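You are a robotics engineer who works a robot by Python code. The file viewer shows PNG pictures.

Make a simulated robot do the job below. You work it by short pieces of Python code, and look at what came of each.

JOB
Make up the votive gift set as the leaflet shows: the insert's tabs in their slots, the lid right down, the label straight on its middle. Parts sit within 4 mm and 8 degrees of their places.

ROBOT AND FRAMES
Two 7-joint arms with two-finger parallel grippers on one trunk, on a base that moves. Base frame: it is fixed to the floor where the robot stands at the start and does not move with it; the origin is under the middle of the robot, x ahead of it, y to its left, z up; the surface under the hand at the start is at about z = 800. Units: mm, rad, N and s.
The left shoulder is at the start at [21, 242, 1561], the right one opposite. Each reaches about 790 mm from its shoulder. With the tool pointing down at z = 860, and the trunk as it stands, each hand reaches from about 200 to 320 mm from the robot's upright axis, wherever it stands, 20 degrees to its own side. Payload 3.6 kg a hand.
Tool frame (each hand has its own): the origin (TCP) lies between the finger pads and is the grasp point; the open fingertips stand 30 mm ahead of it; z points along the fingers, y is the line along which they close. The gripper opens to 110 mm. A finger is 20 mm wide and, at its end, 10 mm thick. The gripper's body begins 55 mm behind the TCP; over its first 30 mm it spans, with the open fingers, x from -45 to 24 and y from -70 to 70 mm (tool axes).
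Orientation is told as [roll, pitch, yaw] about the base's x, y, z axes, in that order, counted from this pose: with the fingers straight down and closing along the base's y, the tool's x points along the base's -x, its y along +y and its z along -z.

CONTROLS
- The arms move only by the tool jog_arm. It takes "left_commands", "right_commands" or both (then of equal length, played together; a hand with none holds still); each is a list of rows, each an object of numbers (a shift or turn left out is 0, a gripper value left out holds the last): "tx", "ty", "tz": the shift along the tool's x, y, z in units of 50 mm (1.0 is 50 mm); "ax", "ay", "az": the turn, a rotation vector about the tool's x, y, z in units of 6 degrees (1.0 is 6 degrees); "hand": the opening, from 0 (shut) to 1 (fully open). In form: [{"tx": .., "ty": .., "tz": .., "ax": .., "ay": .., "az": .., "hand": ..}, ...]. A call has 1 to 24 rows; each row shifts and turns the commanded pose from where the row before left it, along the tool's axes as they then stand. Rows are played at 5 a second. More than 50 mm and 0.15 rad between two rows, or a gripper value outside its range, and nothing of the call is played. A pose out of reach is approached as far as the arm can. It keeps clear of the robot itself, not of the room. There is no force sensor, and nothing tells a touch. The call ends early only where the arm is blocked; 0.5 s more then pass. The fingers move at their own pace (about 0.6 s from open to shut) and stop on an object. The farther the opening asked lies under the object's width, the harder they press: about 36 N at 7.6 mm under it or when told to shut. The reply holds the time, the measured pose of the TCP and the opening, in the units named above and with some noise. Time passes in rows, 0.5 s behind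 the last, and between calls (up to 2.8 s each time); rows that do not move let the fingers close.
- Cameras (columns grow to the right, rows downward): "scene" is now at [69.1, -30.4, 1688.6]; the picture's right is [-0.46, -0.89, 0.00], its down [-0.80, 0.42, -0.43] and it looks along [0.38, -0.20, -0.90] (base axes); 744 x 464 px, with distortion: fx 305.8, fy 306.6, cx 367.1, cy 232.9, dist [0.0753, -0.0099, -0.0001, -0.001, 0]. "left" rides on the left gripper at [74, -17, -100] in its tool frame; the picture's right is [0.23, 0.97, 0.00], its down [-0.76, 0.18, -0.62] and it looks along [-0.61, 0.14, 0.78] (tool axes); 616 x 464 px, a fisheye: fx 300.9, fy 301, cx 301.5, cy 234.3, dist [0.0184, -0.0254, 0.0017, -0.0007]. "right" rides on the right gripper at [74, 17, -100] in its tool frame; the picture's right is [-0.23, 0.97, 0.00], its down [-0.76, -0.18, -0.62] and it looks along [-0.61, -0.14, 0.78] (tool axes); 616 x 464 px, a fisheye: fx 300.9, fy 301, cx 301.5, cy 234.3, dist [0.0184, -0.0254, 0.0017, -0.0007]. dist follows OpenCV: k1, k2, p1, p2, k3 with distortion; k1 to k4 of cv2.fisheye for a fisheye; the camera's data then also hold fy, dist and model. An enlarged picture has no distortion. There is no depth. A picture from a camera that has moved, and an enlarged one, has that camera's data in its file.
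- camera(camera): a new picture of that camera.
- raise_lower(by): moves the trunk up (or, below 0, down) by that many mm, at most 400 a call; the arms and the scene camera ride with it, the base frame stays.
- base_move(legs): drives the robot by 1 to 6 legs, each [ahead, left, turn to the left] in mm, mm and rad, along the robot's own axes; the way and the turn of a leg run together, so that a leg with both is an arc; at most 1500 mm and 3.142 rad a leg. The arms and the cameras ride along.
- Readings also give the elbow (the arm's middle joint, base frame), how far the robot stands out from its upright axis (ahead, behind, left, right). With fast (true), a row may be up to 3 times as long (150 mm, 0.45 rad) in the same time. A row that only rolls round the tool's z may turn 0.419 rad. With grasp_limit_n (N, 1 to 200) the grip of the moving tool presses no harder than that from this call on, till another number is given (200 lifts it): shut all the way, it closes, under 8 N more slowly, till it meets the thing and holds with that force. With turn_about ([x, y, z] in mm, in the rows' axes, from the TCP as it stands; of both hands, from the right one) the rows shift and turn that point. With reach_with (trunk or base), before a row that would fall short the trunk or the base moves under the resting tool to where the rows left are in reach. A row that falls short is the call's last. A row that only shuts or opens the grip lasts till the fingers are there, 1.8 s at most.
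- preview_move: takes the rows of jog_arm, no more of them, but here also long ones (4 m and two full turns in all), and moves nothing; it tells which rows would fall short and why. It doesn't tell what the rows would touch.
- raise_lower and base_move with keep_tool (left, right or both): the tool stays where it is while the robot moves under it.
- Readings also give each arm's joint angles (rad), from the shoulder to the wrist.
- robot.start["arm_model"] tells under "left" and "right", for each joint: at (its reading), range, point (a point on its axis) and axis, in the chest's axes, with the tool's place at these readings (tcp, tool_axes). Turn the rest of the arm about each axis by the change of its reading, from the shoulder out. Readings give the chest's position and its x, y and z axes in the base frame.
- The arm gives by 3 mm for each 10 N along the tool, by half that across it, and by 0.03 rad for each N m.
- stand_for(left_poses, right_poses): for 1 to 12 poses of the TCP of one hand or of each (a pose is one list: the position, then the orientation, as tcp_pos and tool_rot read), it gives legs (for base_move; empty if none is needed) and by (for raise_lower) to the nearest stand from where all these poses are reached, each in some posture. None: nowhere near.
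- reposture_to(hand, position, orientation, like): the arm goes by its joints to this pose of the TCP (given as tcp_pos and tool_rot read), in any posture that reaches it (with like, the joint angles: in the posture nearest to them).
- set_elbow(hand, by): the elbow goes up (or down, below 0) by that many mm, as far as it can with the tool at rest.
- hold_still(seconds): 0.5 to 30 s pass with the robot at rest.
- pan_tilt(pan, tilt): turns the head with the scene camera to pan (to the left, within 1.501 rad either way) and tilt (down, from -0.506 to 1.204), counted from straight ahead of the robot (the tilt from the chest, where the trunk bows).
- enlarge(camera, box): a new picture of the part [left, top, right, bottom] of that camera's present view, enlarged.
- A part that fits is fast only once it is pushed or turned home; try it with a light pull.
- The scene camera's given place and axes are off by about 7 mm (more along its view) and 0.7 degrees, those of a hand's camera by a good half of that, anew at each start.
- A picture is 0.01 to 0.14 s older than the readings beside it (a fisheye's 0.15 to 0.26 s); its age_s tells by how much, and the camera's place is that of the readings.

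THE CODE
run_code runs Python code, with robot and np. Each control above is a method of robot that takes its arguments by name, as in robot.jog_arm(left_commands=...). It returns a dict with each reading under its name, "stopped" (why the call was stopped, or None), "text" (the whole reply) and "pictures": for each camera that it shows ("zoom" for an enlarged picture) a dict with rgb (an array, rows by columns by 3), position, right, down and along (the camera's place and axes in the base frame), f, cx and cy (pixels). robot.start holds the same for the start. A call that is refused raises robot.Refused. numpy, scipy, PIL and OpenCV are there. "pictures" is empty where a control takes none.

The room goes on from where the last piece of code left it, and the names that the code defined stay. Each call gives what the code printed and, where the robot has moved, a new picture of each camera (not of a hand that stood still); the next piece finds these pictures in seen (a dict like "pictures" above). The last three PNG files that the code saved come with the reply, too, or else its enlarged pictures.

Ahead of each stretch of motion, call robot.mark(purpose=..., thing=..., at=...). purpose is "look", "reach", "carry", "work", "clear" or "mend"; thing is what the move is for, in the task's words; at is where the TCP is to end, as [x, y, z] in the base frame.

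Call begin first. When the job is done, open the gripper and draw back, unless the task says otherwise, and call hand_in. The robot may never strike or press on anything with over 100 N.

Request:
begin()

```text
The code runs in /workdir/runs/start0.
time_s: 0.0
left_tcp_pos: [410.9, 3.5, 1140.5]
left_tool_rot: [0.001, 0.0, 0.0]
left_finger_gap: 109.6
left_joint angles: [0.476, -0.157, -0.628, 1.304, 0.949, -2.222, 1.45]
left_elbow: [181.5, 175.0, 1299.1]
right_tcp_pos: [344.3, -382.3, 1097.1]
right_tool_rot: [-0.001, 0.001, -0.002]
right_finger_gap: 110.0
right_joint angles: [0.094, 0.08, 0.375, 1.667, 2.386, 2.232, 1.972]
right_elbow: [76.4, -275.7, 1254.9]
trunk travel left (down, up): [-675.0, 89.0]
robot x, y, heading: [4.2, -0.6, -0.001]
stands out: [461.0, 283.0, 303.0, 453.0]
chest position: [1.4, -0.5, 1562.3]
chest axes: [[1.0, 0.0, -0.0022], [0.0, 1.0, 0.0001], [0.0022, -0.0001, 1.0]]
head pan, tilt: [-0.482, 1.122]
at 0 s; pictures: scene, right, left
```

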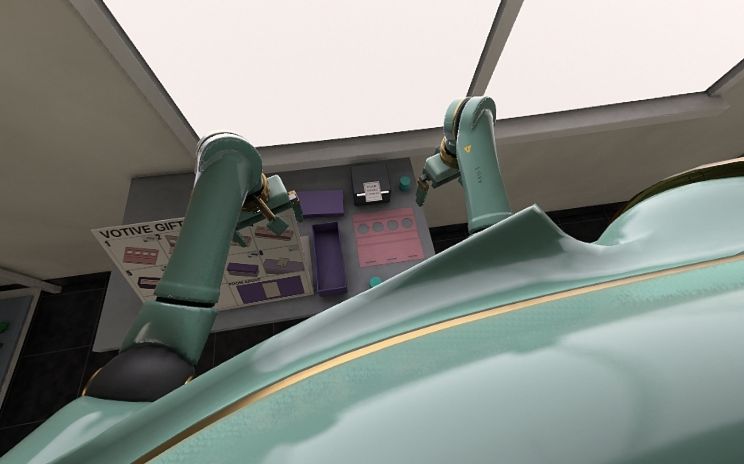

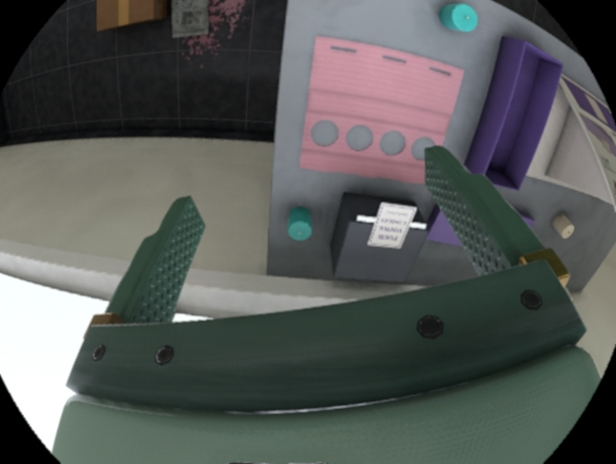

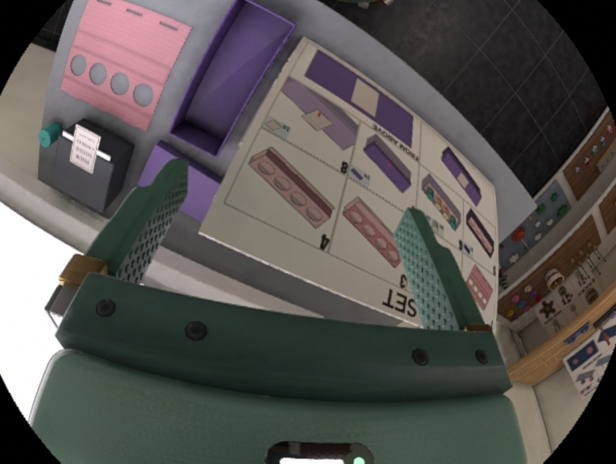

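```python
from PIL import Image
import json
print(robot.start.keys())
print(json.dumps(robot.start['arm_model']))
def save(p,name):
    Image.fromarray(p['rgb']).save(name)
r=robot.enlarge(camera='scene',box=[80,190,330,330]); save(r['pictures']['zoom'],'a.png'); print(r['text'])
r=robot.enlarge(camera='left',box=[190,20,520,330]); Image.fromarray(r['pictures']['zoom']['rgb']).rotate(180).save('b.png')
r=robot.enlarge(camera='scene',box=[270,150,450,310]); save(r['pictures']['zoom'],'c.png')
print({k:v for k,v in r['pictures']['zoom'].items() if k!='rgb'}, r['pictures']['zoom']['rgb'].shape)
```

```text
dict_keys(['stopped', 'text', 'time_s', 'left_tcp_pos', 'left_tool_rot', 'left_finger_gap', 'left_joint angles', 'left_elbow', 'right_tcp_pos', 'right_tool_rot', 'right_finger_gap', 'right_joint angles', 'right_elbow', 'trunk travel left (down, up)', 'robot x, y, heading', 'stands out', 'chest position', 'chest axes', 'head pan, tilt', 'pictures', 'arm_model'])
{"left": {"at": [0.4763, -0.15708, -0.62779, 1.30376, 0.94946, -2.22093, 1.45072], "range": [[-1.15192, 2.96706], [-0.40143, 2.56563], [-2.56563, 2.56563], [0.03491, 2.51327], [-2.86234, 2.86234], [-2.86234, 2.86234], [-3.00197, 3.00197]], "point": [[19.5, 173.9, 0.2], [19.5, 241.9, 0.2], [61.9, 227.3, -81.9], [180.6, 176.2, -260.4], [259.4, 120.9, -269.6], [410.7, 3.2, -229.4], [410.8, 3.2, -284.4]], "axis": [[0.0, -1.0, 0.0001], [0.8885, 0.0001, 0.4588], [-0.4531, 0.1565, 0.8776], [-0.58, -0.7994, -0.1569], [-0.7725, 0.6009, -0.2054], [-0.8607, -0.1039, 0.4983], [-0.0021, 0.0, 1.0]], "slides": [false, false, false, false, false, false, false], "tcp": [411.1, 3.2, -419.4], "tool_axes": [[-1.0, -0.0001, -0.0021], [-0.0001, 1.0, 0.0], [0.0021, 0.0, -1.0]]}, "right": {"at": [0.09477, 0.07976, 0.37472, 1.66696, 2.38569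, 2.2328, 1.97187], "range": [[-1.15192, 2.96706], [-0.40143, 2.56563], [-2.56563, 2.56563], [0.03491, 2.51327], [-2.86234, 2.86234], [-2.86234, 2.86234], [-3.00197, 3.00197]], "point": [[19.5, -173.5, 0.3], [19.5, -241.5, 0.3], [28.4, -249.0, -92.6], [76.0, -277.0, -305.9], [165.2, -313.1, -314.8], [343.5, -382.7, -273.2], [343.6, -382.7, -328.2]], "axis": [[0.0, -1.0, 0.0001], [-0.9955, 0.0, -0.095], [0.0947, -0.0798, -0.9923], [-0.3713, -0.9277, 0.0392], [0.9103, -0.3554, 0.2123], [0.798, 0.3387, -0.4985], [0.0019, 0.0005, -1.0]], "slides": [false, false, false, false, false, false, false], "tcp": [343.9, -382.7, -463.2], "tool_axes": [[-1.0, -0.0005, -0.0018], [-0.0005, 1.0, 0.0005], [0.0019, 0.0005, -1.0]]}}
3.17 times; it has an f, cx and cy of its own
{'position': array([  69.1,  -30.4, 1688.6]), 'right': array([-0.4627, -0.8865,  0.    ]), 'down': array([-0.7991,  0.4171, -0.4331]), 'along': array([ 0.3839, -0.2004, -0.9014]), 'f': 889.6, 'cx': 391.9, 'cy': 239.1, 'age_s': 0.046} (462, 744, 3)
at 0 s; pictures: a.png, b.png, c.png
```

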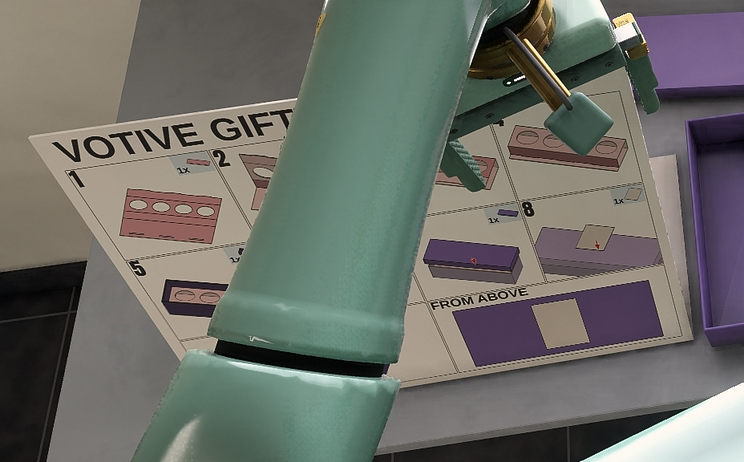

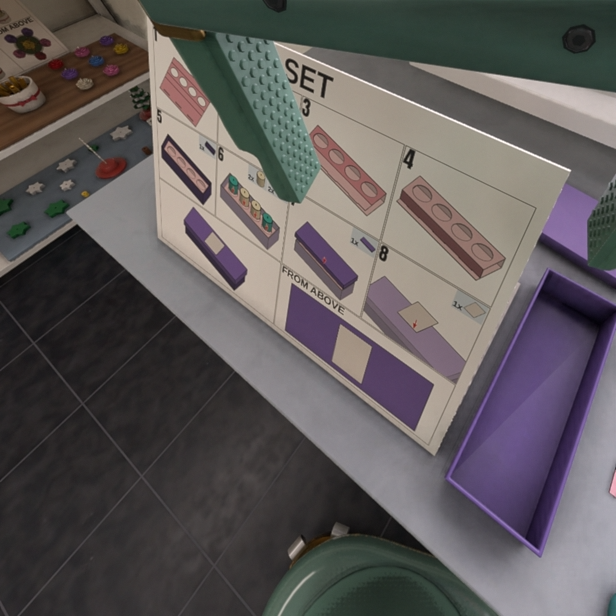

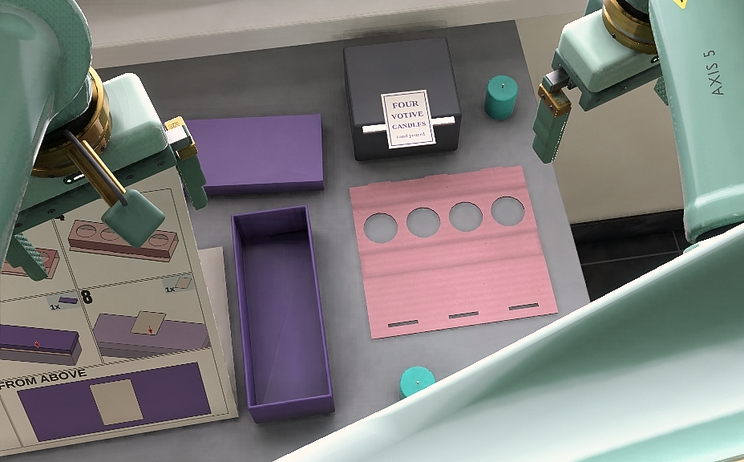

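```python
def Z(cam,box,name,rot=0,scale=1):
    r=robot.enlarge(camera=cam,box=box); p=r['pictures']['zoom']
    im=Image.fromarray(p['rgb'])
    if rot: im=im.rotate(rot,expand=True)
    if scale!=1: im=im.resize((int(im.width*scale),int(im.height*scale)),Image.LANCZOS)
    im.save(name); return p
Z('left',[235,130,355,250],'a.png',180,1.4)
Z('left',[325,170,435,280],'b.png',180,1.4)
Z('left',[410,160,510,260],'c.png',180,1.4)
```

```text
at 0 s; pictures: a.png, b.png, c.png
```

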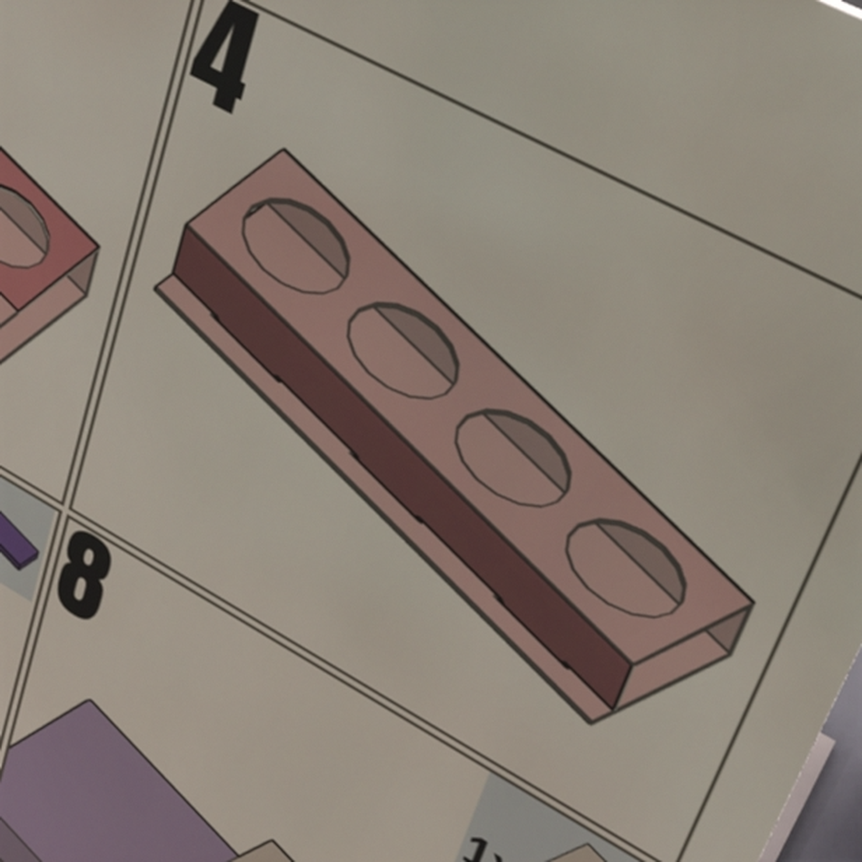

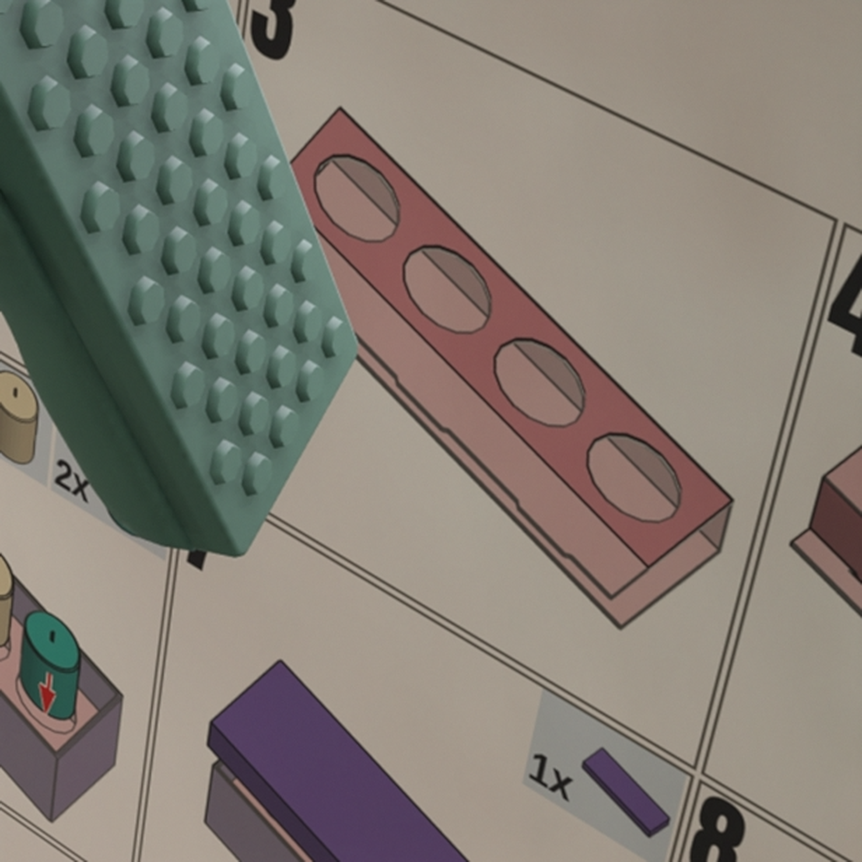

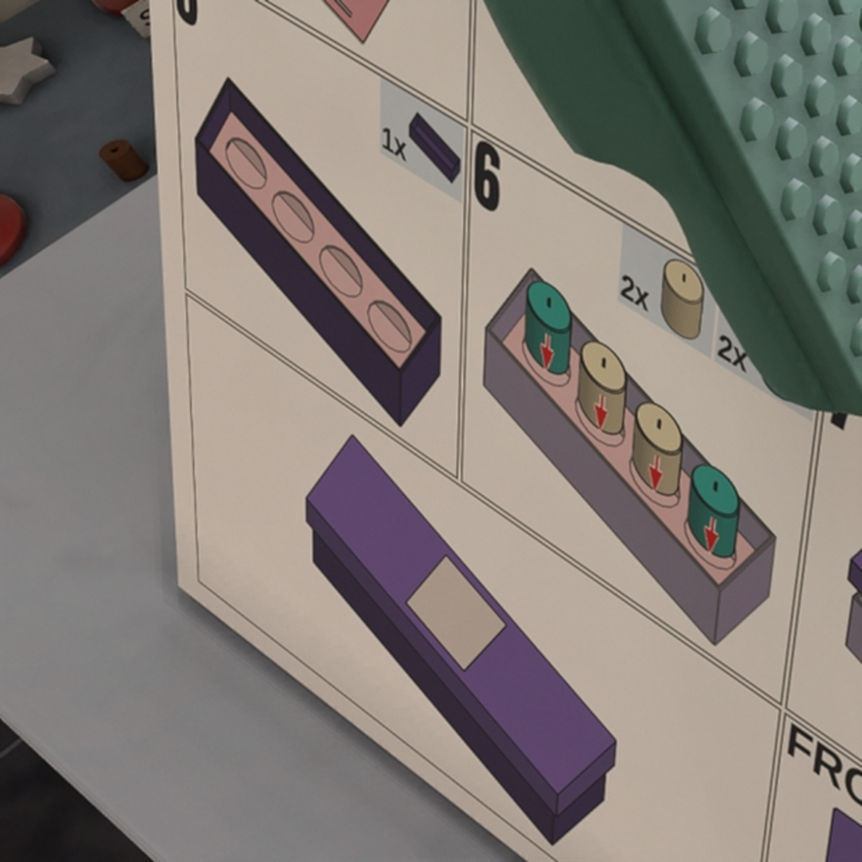

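```python
Z('right',[290,25,480,200],'a.png',180,1.4)
Z('right',[315,175,455,290],'b.png',180,1.4)
Z('right',[440,20,616,280],'c.png',180,1.4)
```

```text
at 0 s; pictures: a.png, b.png, c.png
```

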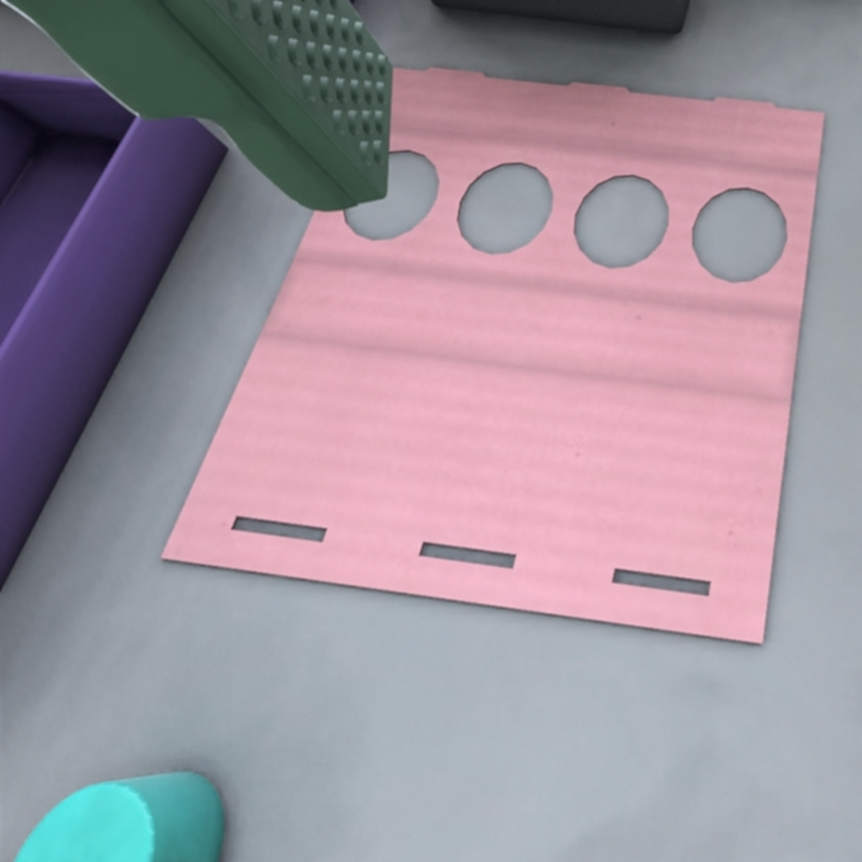

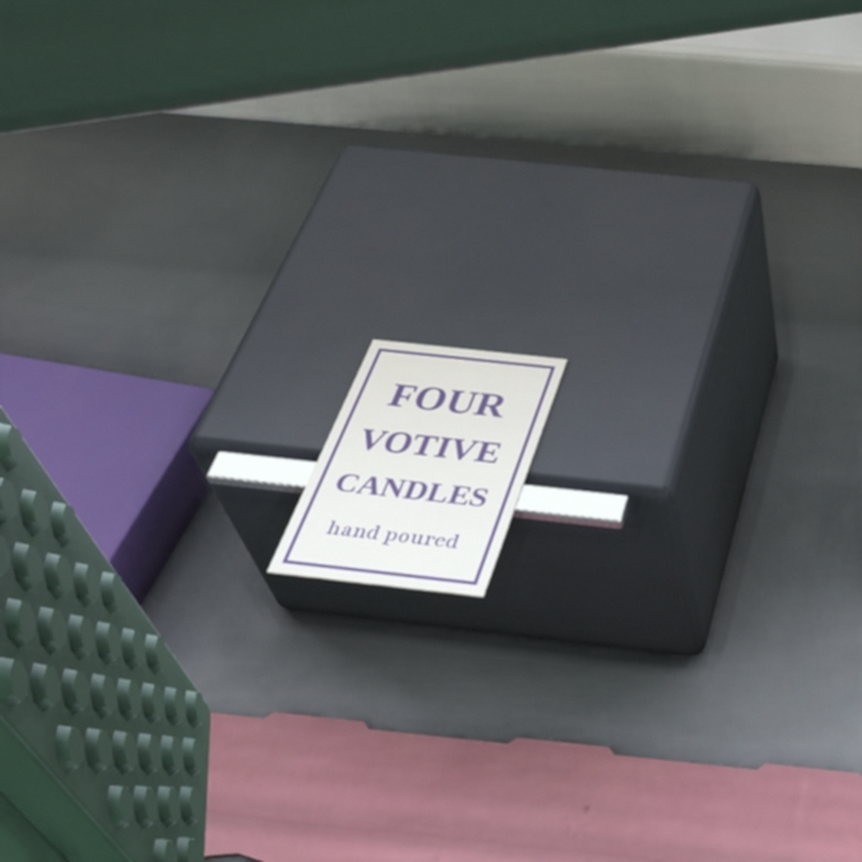

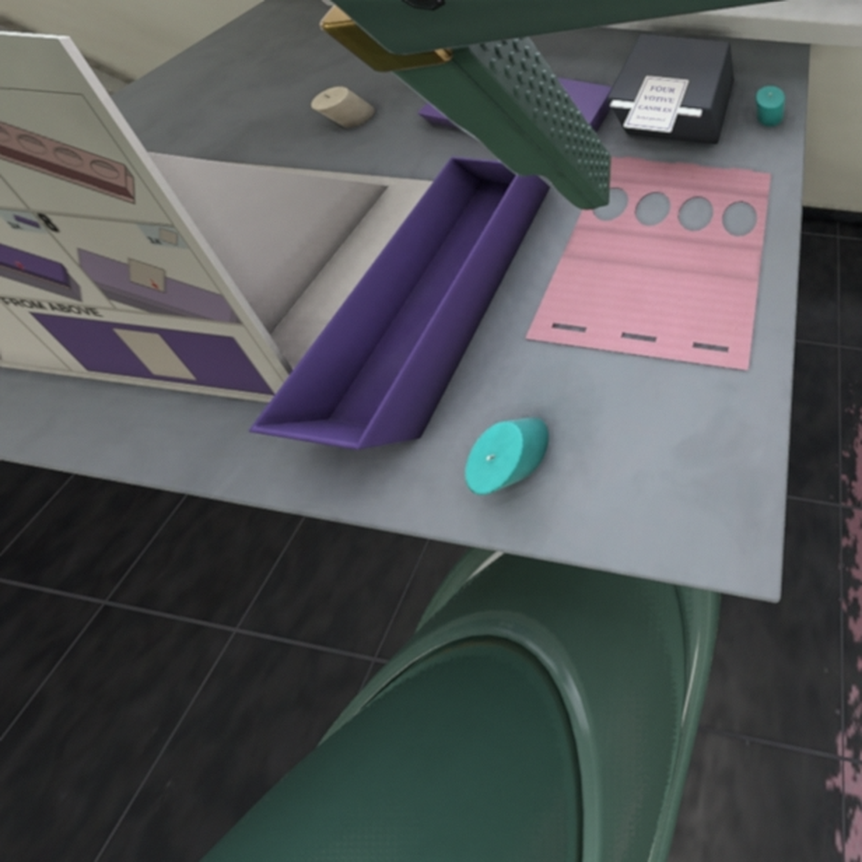

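```python
import cv2
from scipy.spatial.transform import Rotation as Rot
np.set_printoptions(precision=2,suppress=True,linewidth=150)
print({k:v for k,v in robot.start['pictures']['right'].items() if k!='rgb'})
print({k:v for k,v in robot.start['pictures']['scene'].items() if k!='rgb'})
def Rm(p): return np.array([p['right'],p['down'],p['along']],float)
def proj(p,X):
    X=np.asarray(X,float); sh=X.shape[:-1]
    c=(X.reshape(-1,3)-np.array(p['position']))@Rm(p).T
    f=p['f']; fy=p.get('fy',f)
    d=p.get('dist',None)
    if d is None:
        u=c[:,0]/c[:,2]; v=c[:,1]/c[:,2]
    elif len(d)==4:
        r=np.hypot(c[:,0],c[:,1]); th=np.arctan2(r,c[:,2])
        td=th*(1+d[0]*th**2+d[1]*th**4+d[2]*th**6+d[3]*th**8)
        u=c[:,0]/np.maximum(r,1e-9)*td; v=c[:,1]/np.maximum(r,1e-9)*td
    else:
        x=c[:,0]/c[:,2]; y=c[:,1]/c[:,2]; r2=x*x+y*y
        k=1+d[0]*r2+d[1]*r2**2+d[4]*r2**3
        u=x*k+2*d[2]*x*y+d[3]*(r2+2*x*x); v=y*k+d[2]*(r2+2*y*y)+2*d[3]*x*y
    return np.stack([u*f+p['cx'],v*fy+p['cy']],-1).reshape(sh+(2,))
def ray(p,uv):
    f=p['f']; fy=p.get('fy',f); d=p.get('dist',None)
    K=np.array([[f,0,p['cx']],[0,fy,p['cy']],[0,0,1.]])
    pt=np.array([[uv]],float)
    if d is None: x,y=(uv[0]-p['cx'])/f,(uv[1]-p['cy'])/fy
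    elif len(d)==4: x,y=cv2.fisheye.undistortPoints(pt,K,np.array(d,float))[0,0]
    else: x,y=cv2.undistortPoints(pt,K,np.array(d,float))[0,0]
    v=np.array([x,y,1.])@Rm(p); return v/np.linalg.norm(v)
def onz(p,uv,z):
    o=np.array(p['position'],float); v=ray(p,uv); return o+v*(z-o[2])/v[2]
def tri(obs):
    A=np.zeros((3,3)); b=np.zeros(3)
    for p,uv in obs:
        v=ray(p,uv); M=np.eye(3)-np.outer(v,v); A+=M; b+=M@np.array(p['position'])
    X=np.linalg.solve(A,b)
    e=[np.linalg.norm(np.cross(X-np.array(p['position']),ray(p,uv))) for p,uv in obs]
    return X,np.array(e)
P0={}
P0['s']=Z('scene',[335,195,435,275],'a.png')
P0['r']=Z('right',[290,25,480,200],'b.png')
P0['l']=Z('left',[50,0,200,140],'c.png')
for k in P0: print(k,{a:v for a,v in P0[k].items() if a!='rgb'})
```

```text
{'position': array([ 270.9, -364.7, 1197.1]), 'right': array([0.23, 0.97, 0.  ]), 'down': array([ 0.76, -0.18,  0.62]), 'along': array([ 0.61, -0.14, -0.78]), 'f': 300.9, 'cx': 301.5, 'cy': 234.3, 'fy': 301.0, 'dist': array([ 0.02, -0.03,  0.  , -0.  ]), 'model': 'fisheye', 'age_s': 0.179}
{'position': array([  69.1,  -30.4, 1688.6]), 'right': array([-0.46, -0.89,  0.  ]), 'down': array([-0.8 ,  0.42, -0.43]), 'along': array([ 0.38, -0.2 , -0.9 ]), 'f': 305.8, 'cx': 367.1, 'cy': 232.9, 'fy': 306.6, 'dist': array([ 0.08, -0.01, -0.  , -0.  ,  0.  ]), 'model': 'radial', 'age_s': 0.046}
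s {'position': array([  69.1,  -30.4, 1688.6]), 'right': array([-0.46, -0.89,  0.  ]), 'down': array([-0.8 ,  0.42, -0.43]), 'along': array([ 0.38, -0.2 , -0.9 ]), 'f': 1773.0, 'cx': 268.4, 'cy': 218.6, 'age_s': 0.046}
r {'position': array([ 270.9, -364.7, 1197.1]), 'right': array([0.23, 0.97, 0.  ]), 'down': array([ 0.76, -0.18,  0.62]), 'along': array([ 0.61, -0.14, -0.78]), 'f': 692.2, 'cx': 31.4, 'cy': 690.1, 'age_s': 0.179}
l {'position': array([ 337.6,  -14.3, 1240.5]), 'right': array([-0.23,  0.97, -0.  ]), 'down': array([0.76, 0.18, 0.62]), 'along': array([ 0.61,  0.14, -0.78]), 'f': 340.7, 'cx': 730.4, 'cy': 730.4, 'age_s': 0.212}
at 0 s; pictures: a.png, b.png, c.png
```

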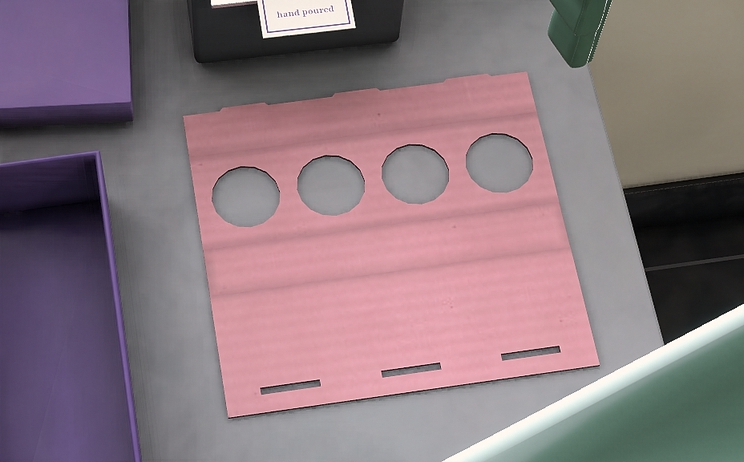

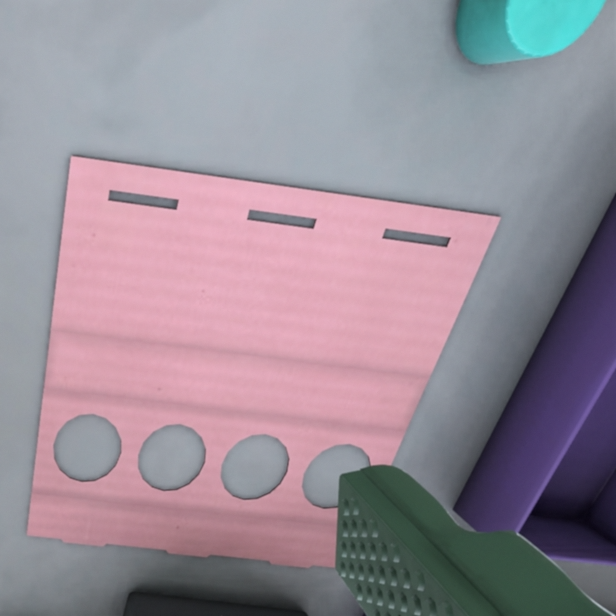

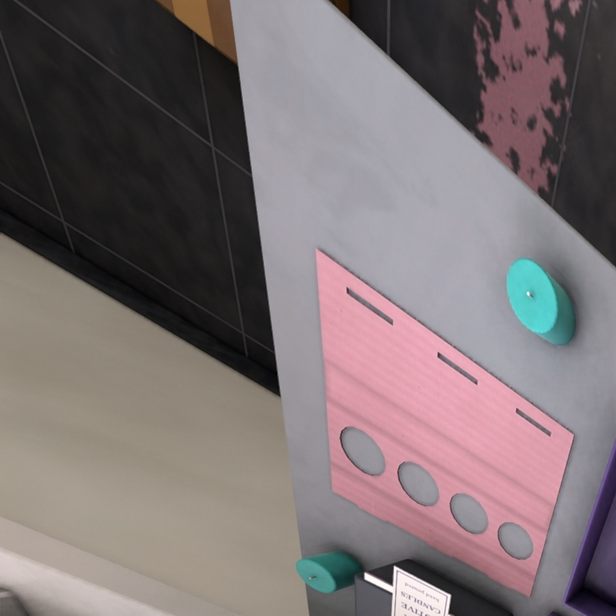

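```python
np.set_printoptions(precision=3,suppress=True,linewidth=150)
ob={'nl':[('s',(228,417)),('r',(500,216)),('l',(573,432))],
'nr':[('s',(599,365)),('r',(71,155)),('l',(316,248))],
'fr':[('s',(527,72)),('r',(27,535)),('l',(332,491))],
'fl':[('s',(184,116)),('l',(529,597))]}
for k,o in ob.items():
    print(k,tri([(P0[a],uv) for a,uv in o]))
    for a,uv in o: print('   ',a,onz(P0[a],uv,801))
from PIL import ImageDraw
def ortho(p,x0,x1,y0,y1,z,s=2.0,name=None,grid=50,T=None):
    # image: up=+x, left=+y
    H=int((x1-x0)*s); W=int((y1-y0)*s)
    xs=x1-(np.arange(H)+.5)/s; ys=y1-(np.arange(W)+.5)/s
    X=np.stack([np.repeat(xs[:,None],W,1),np.repeat(ys[None],H,0),np.full((H,W),z)],-1)
    if T is not None: X=X@T[:3,:3].T+T[:3,3]
    uv=proj(p,X).astype(np.float32)
    im=cv2.remap(np.ascontiguousarray(p['rgb']),uv[...,0],uv[...,1],cv2.INTER_CUBIC)
    I=Image.fromarray(im); d=ImageDraw.Draw(I)
    if grid:
        for x in np.arange(np.ceil(x0/grid)*grid,x1,grid):
            d.text((2,(x1-x)*s),f'{x:.0f}',fill=(255,255,0))
            for y in np.arange(np.ceil(y0/grid)*grid,y1,grid):
                u,v=(y1-y)*s,(x1-x)*s
                d.line([u-4,v,u+4,v],fill=(255,255,0)); d.line([u,v-4,u,v+4],fill=(255,255,0))
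        for y in np.arange(np.ceil(y0/grid)*grid,y1,grid): d.text(((y1-y)*s+2,2),f'{y:.0f}',fill=(255,255,0))
    if name: I.save(name)
    return I
S=robot.start['pictures']
ps=Z('scene',[80,130,460,370],'z.png')
ortho(ps,100,950,-500,700,800,1.0,'a.png')
ortho(S['right'],100,950,-500,700,800,1.0,'b.png')
ortho(S['left'],100,950,-500,700,800,1.0,'c.png')
```

```text
nl (array([ 349.74 , -159.15 ,  812.133]), array([5.58 , 3.275, 5.052]))
    s [ 354.129 -155.173  801.   ]
    r [ 348.834 -154.94   801.   ]
    l [ 352.071 -167.998  801.   ]
nr (array([ 284.622, -346.19 ,  809.897]), array([5.296, 5.048, 3.502]))
    s [ 288.49  -344.141  801.   ]
    r [ 280.511 -348.432  801.   ]
    l [ 285.764 -356.384  801.   ]
fr (array([ 455.849, -406.319,  809.938]), array([6.191, 4.077, 3.001]))
    s [ 461.313 -403.849  801.   ]
    r [ 457.644 -410.708  801.   ]
    l [ 458.865 -418.619  801.   ]
fl (array([ 504.566, -205.845,  848.486]), array([1.828, 1.828]))
    s [ 527.079 -215.08   801.   ]
    l [ 526.935 -230.052  801.   ]
at 0 s; pictures: a.png, b.png, c.png
```

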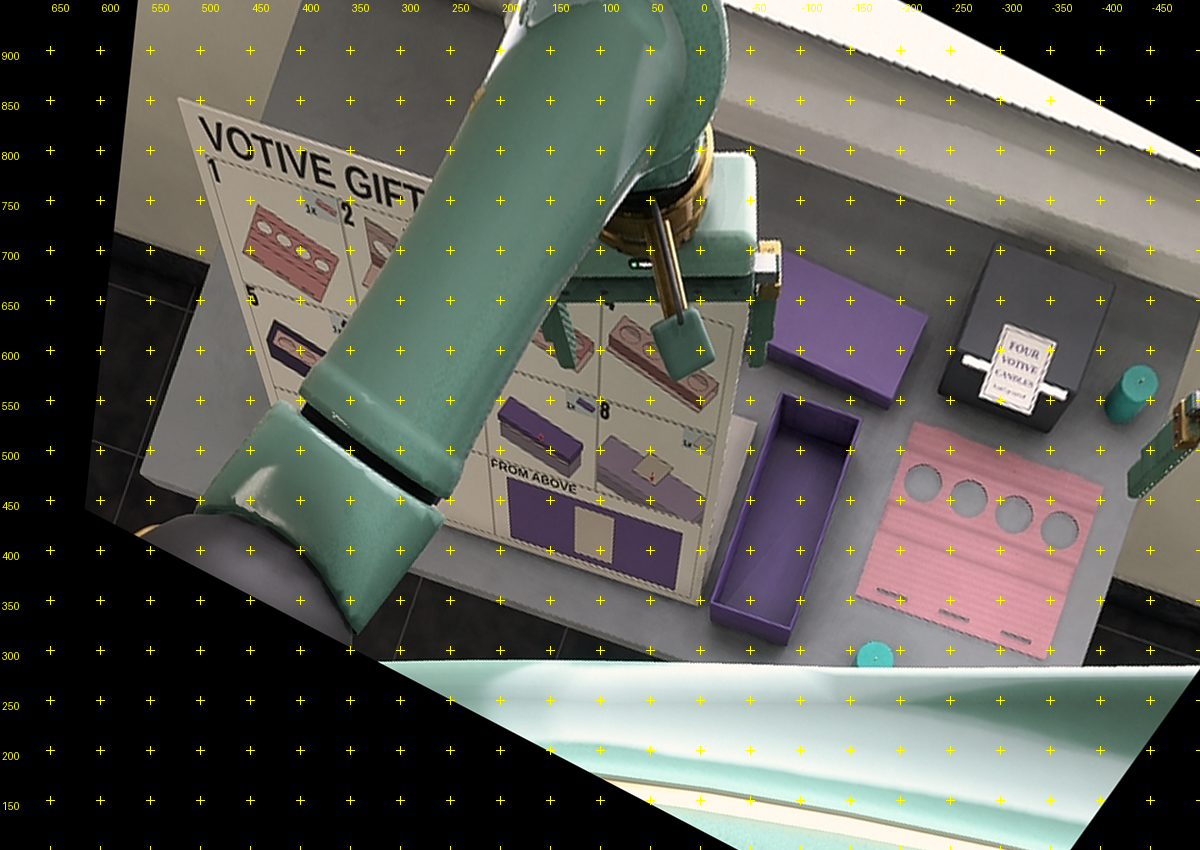

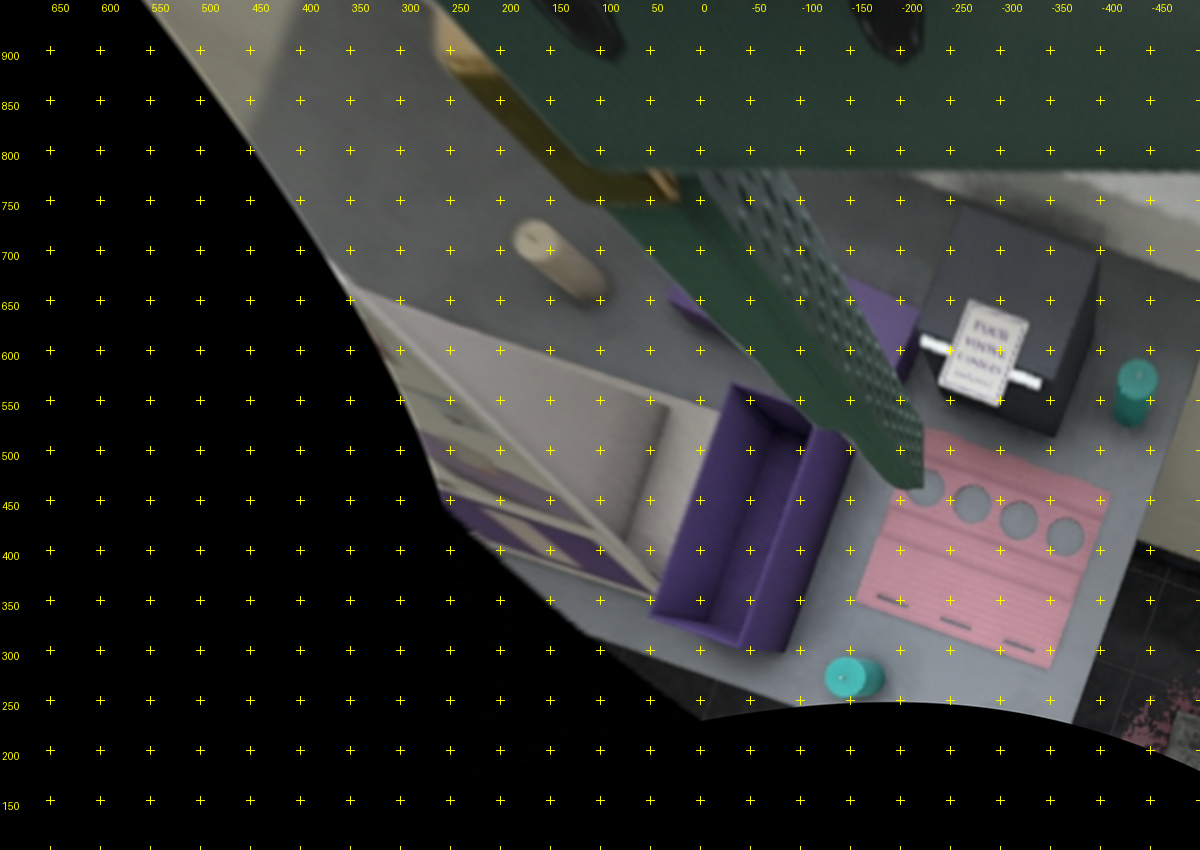

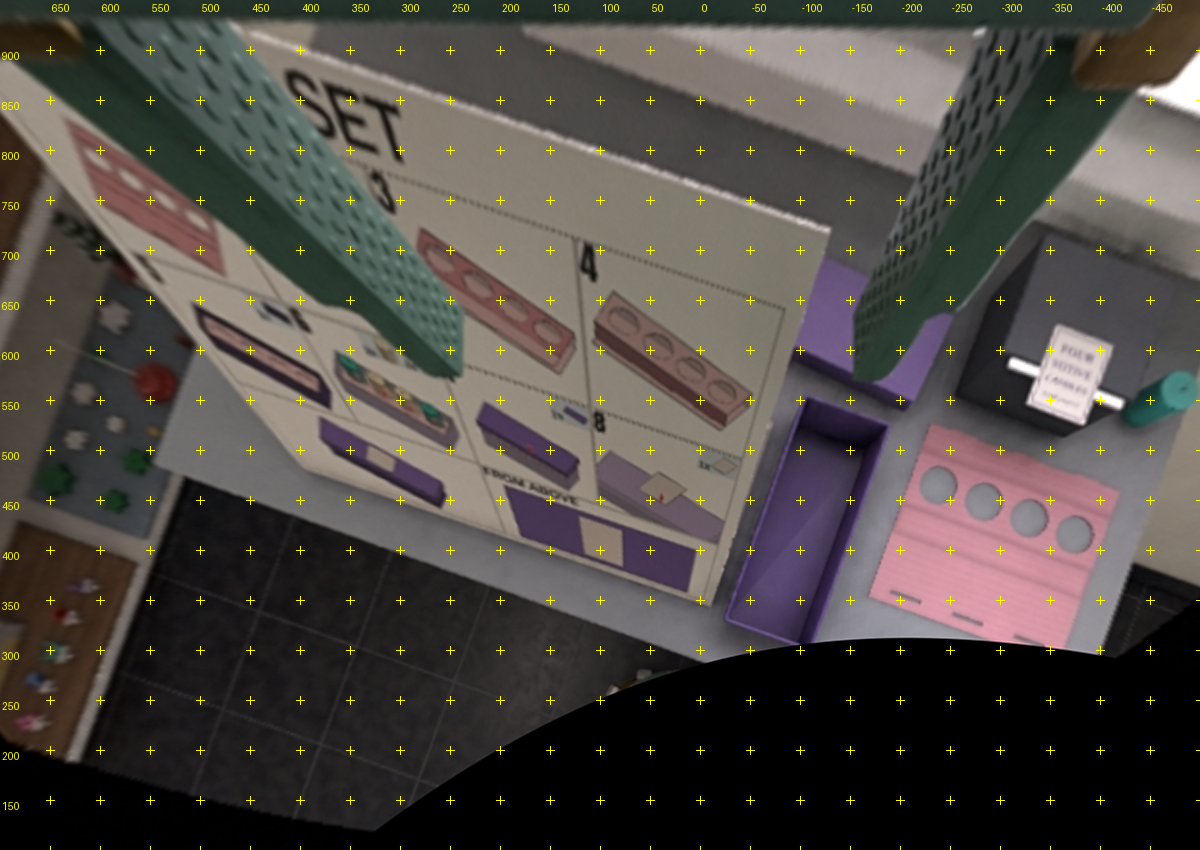

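```python
TH=np.radians(-19.1)
def mkT(th):
    T=np.eye(4); T[:3,:3]=Rot.from_euler('z',th).as_matrix(); return T
TT=mkT(TH); RT=TT[:3,:3]
def W(u,v,z): return RT@np.array([u,v,z],float)
def U(X): return np.asarray(X,float)@RT
ortho(P0['r'],360,590,-260,-10,802,4,'a.png',grid=20,T=TT)
ortho(P0['s'],360,590,-260,-10,802,4,'b.png',grid=20,T=TT)
p=Z('right',[305,25,365,70],'c.png')
```

```text
at 0 s; pictures: a.png, b.png, c.png
```

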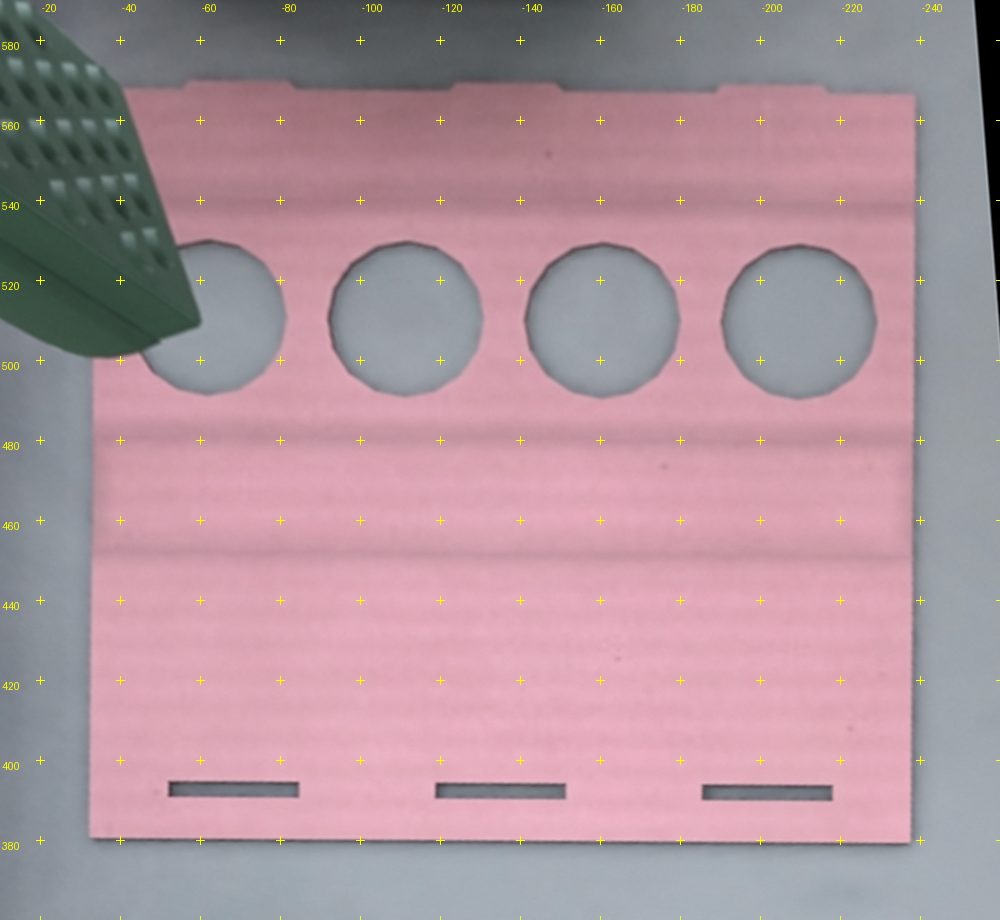

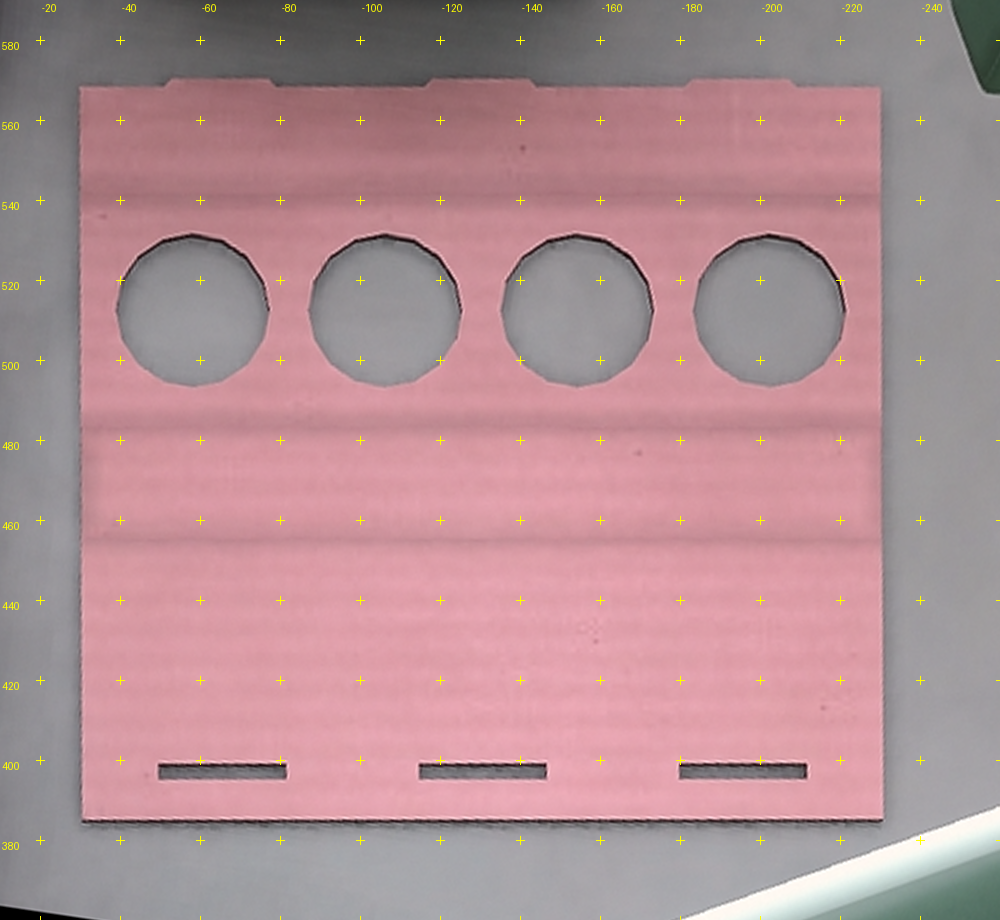

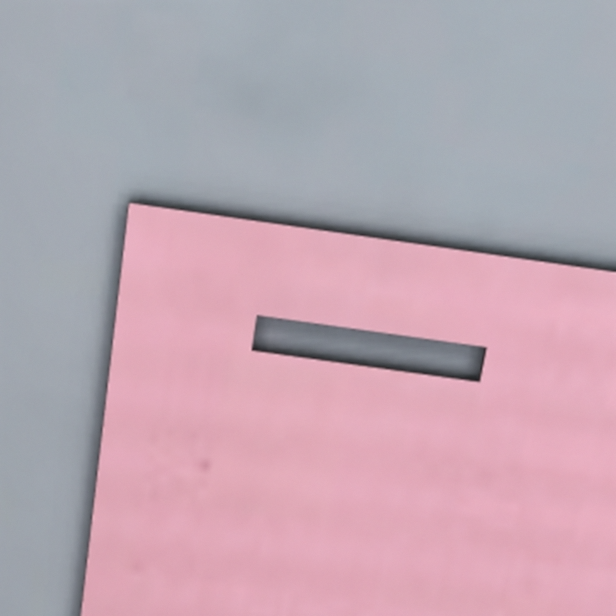

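```python
P0['r2']=Z('right',[510,130,616,290],'a.png',180,1.3)
P0['s2']=Z('scene',[85,150,215,300],'b.png')
P0['l2']=Z('left',[260,30,430,190],'c.png',180,1.4)
```

```text
at 0 s; pictures: a.png, b.png, c.png
```

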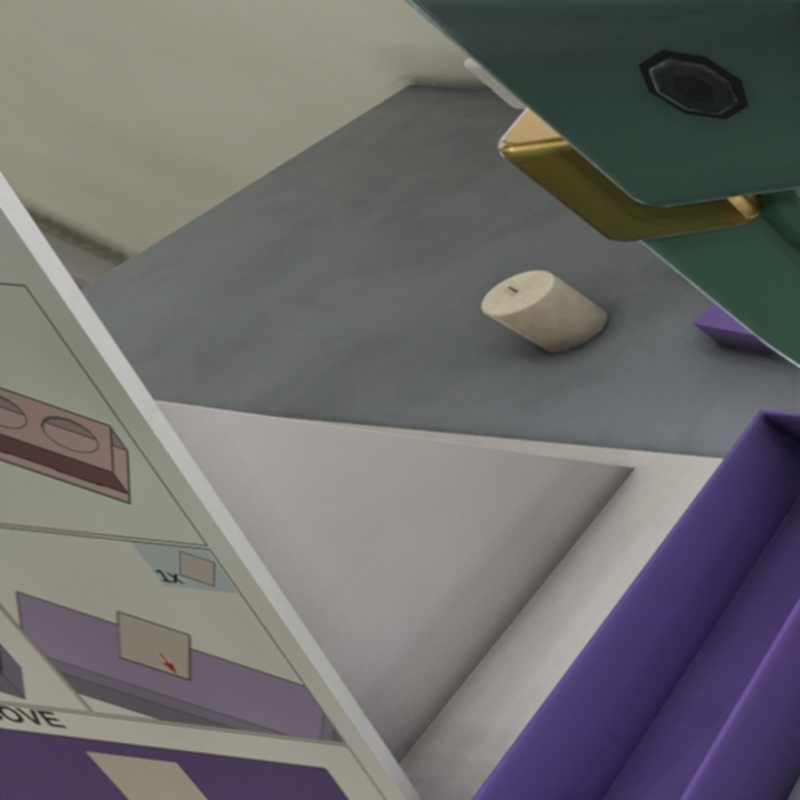

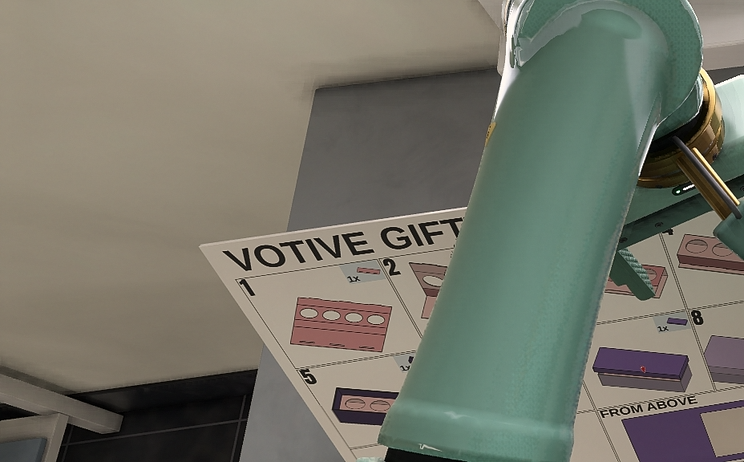

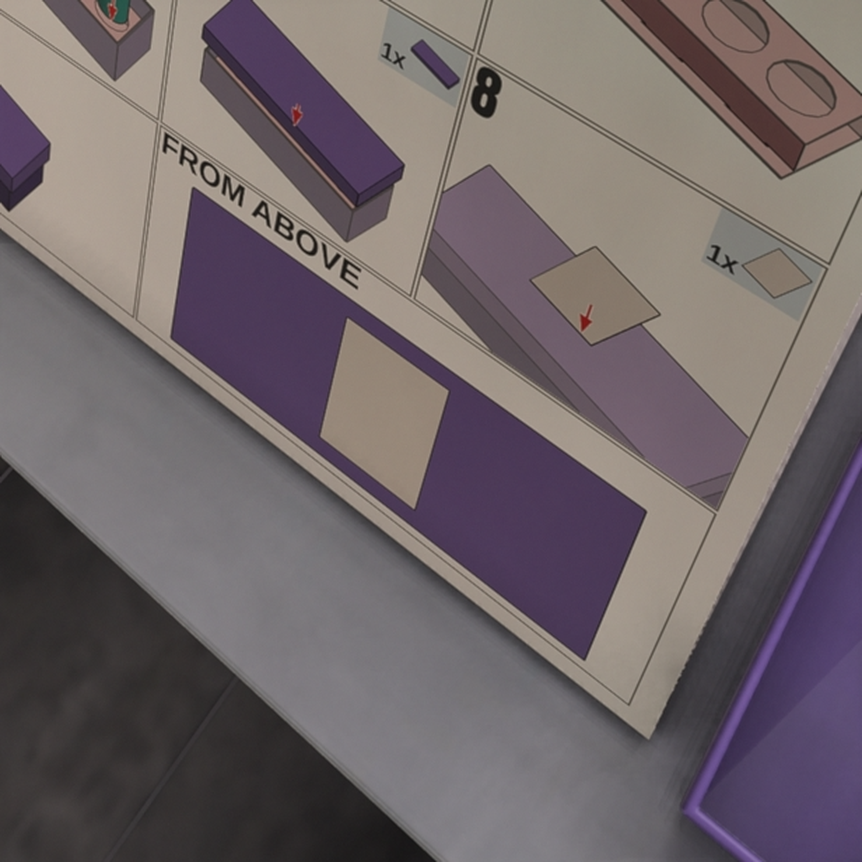

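```python
R0=np.diag([-1.,1,-1])
def rpy2R(r): return Rot.from_euler('xyz',r).as_matrix()@R0
def R2rpy(R): return Rot.from_matrix(R@R0.T).as_euler('xyz')
def rv(v): return Rot.from_rotvec(v).as_matrix()
def Rzy(z,y):  # table-frame z and y axes -> base rotation
    z=np.array(z,float); z/=np.linalg.norm(z); y=np.array(y,float); y-=z*(y@z); y/=np.linalg.norm(y)
    return RT@np.stack([np.cross(y,z),y,z],1)
AM=robot.start['arm_model']
def fk(h,q):
    m=AM[h]; R=np.eye(3); t=np.zeros(3); pts=[]; axs=[]
    for i in range(7):
        a=np.array(m['axis'][i]); a=a/np.linalg.norm(a); p=np.array(m['point'][i])
        pts.append(R@p+t); axs.append(R@a)
        Ri=rv(a*(q[i]-m['at'][i])); t=R@(p-Ri@p)+t; R=R@Ri
    return R@np.array(m['tcp'])+t, R@np.array(m['tool_axes']).T, np.array(pts), np.array(axs)
from scipy.optimize import least_squares
def ik(h,p,R,q0,chest,w=0.02,qref=None):
    cp,cR=chest; pc=cR.T@(p-cp); Rc=cR.T@R
    rg=np.array(AM[h]['range']); lo,hi=rg[:,0]+.03,rg[:,1]-.03
    q0=np.clip(q0,lo+1e-4,hi-1e-4); qr=q0 if qref is None else qref
    def f(q):
        a,b,_,_=fk(h,q)
        return np.r_[(a-pc)/100,Rot.from_matrix(b@Rc.T).as_rotvec(),w*(q-qr)]
    s=least_squares(f,q0,bounds=(lo,hi)); e=f(s.x)
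    pts=fk(h,s.x)[2]@cR.T+cp
    return s.x,np.linalg.norm(e[:3])*100,np.linalg.norm(e[3:6]),pts
def pose6(p,R): return [float(x) for x in np.r_[p,R2rpy(R)]]
def Rroll(a,s=1):  # right hand pointing +v, wall-2 direction turned by a degrees from +u toward +z
    a=np.radians(a); return Rzy([0,1,0],s*np.array([-np.sin(a),0,np.cos(a)]))
def Rtilt(t,yaw=0): # fingers down, tilted forward by t deg, camera at robot side
    t=np.radians(t); return rv([0,0,np.radians(yaw)])@Rzy([np.sin(t),0,-np.cos(t)],[0,1,0])
for s in (1,-1):
    rp=[pose6(W(553,-305,803),Rroll(0,s)),pose6(W(452,-305,900),Rroll(90,s)),pose6(W(400,-305,860),Rroll(200,s)),pose6(W(394,-305,818),Rroll(270,s))]
    lp=[pose6(W(400,-150,830),Rtilt(30)),pose6(W(380,-210,830),Rtilt(30))]
    print(robot.stand_for(left_poses=lp,right_poses=rp)['text'])
for k,c in (('left',P0['l2']),('right',P0['r2'])):
    pass
# table edges from the start pictures
ortho(S['right'],230,760,-330,140,802,2,'a.png',grid=20,T=TT)
P0['s3']=Z('scene',[290,150,440,300],'c.png')
ortho(P0['s3'],230,760,-330,140,802,2,'b.png',grid=20,T=TT)
```

```text
code8:34: UserWarning: Gimbal lock detected. Setting third angle to zero since it is not possible to uniquely determine all angles.
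  rp=[pose6(W(553,-305,803),Rroll(0,s)),pose6(W(452,-305,900),Rroll(90,s)),pose6(W(400,-305,860),Rroll(200,s)),pose6(W(394,-305,818),Rroll(270,s))]
legs: [[-75.0, -150.0, 0.0]]
by: -500.0
legs: [[-75.0, -150.0, 0.0]]
by: -500.0
at 0 s; pictures: scene, a.png, c.png, b.png
```

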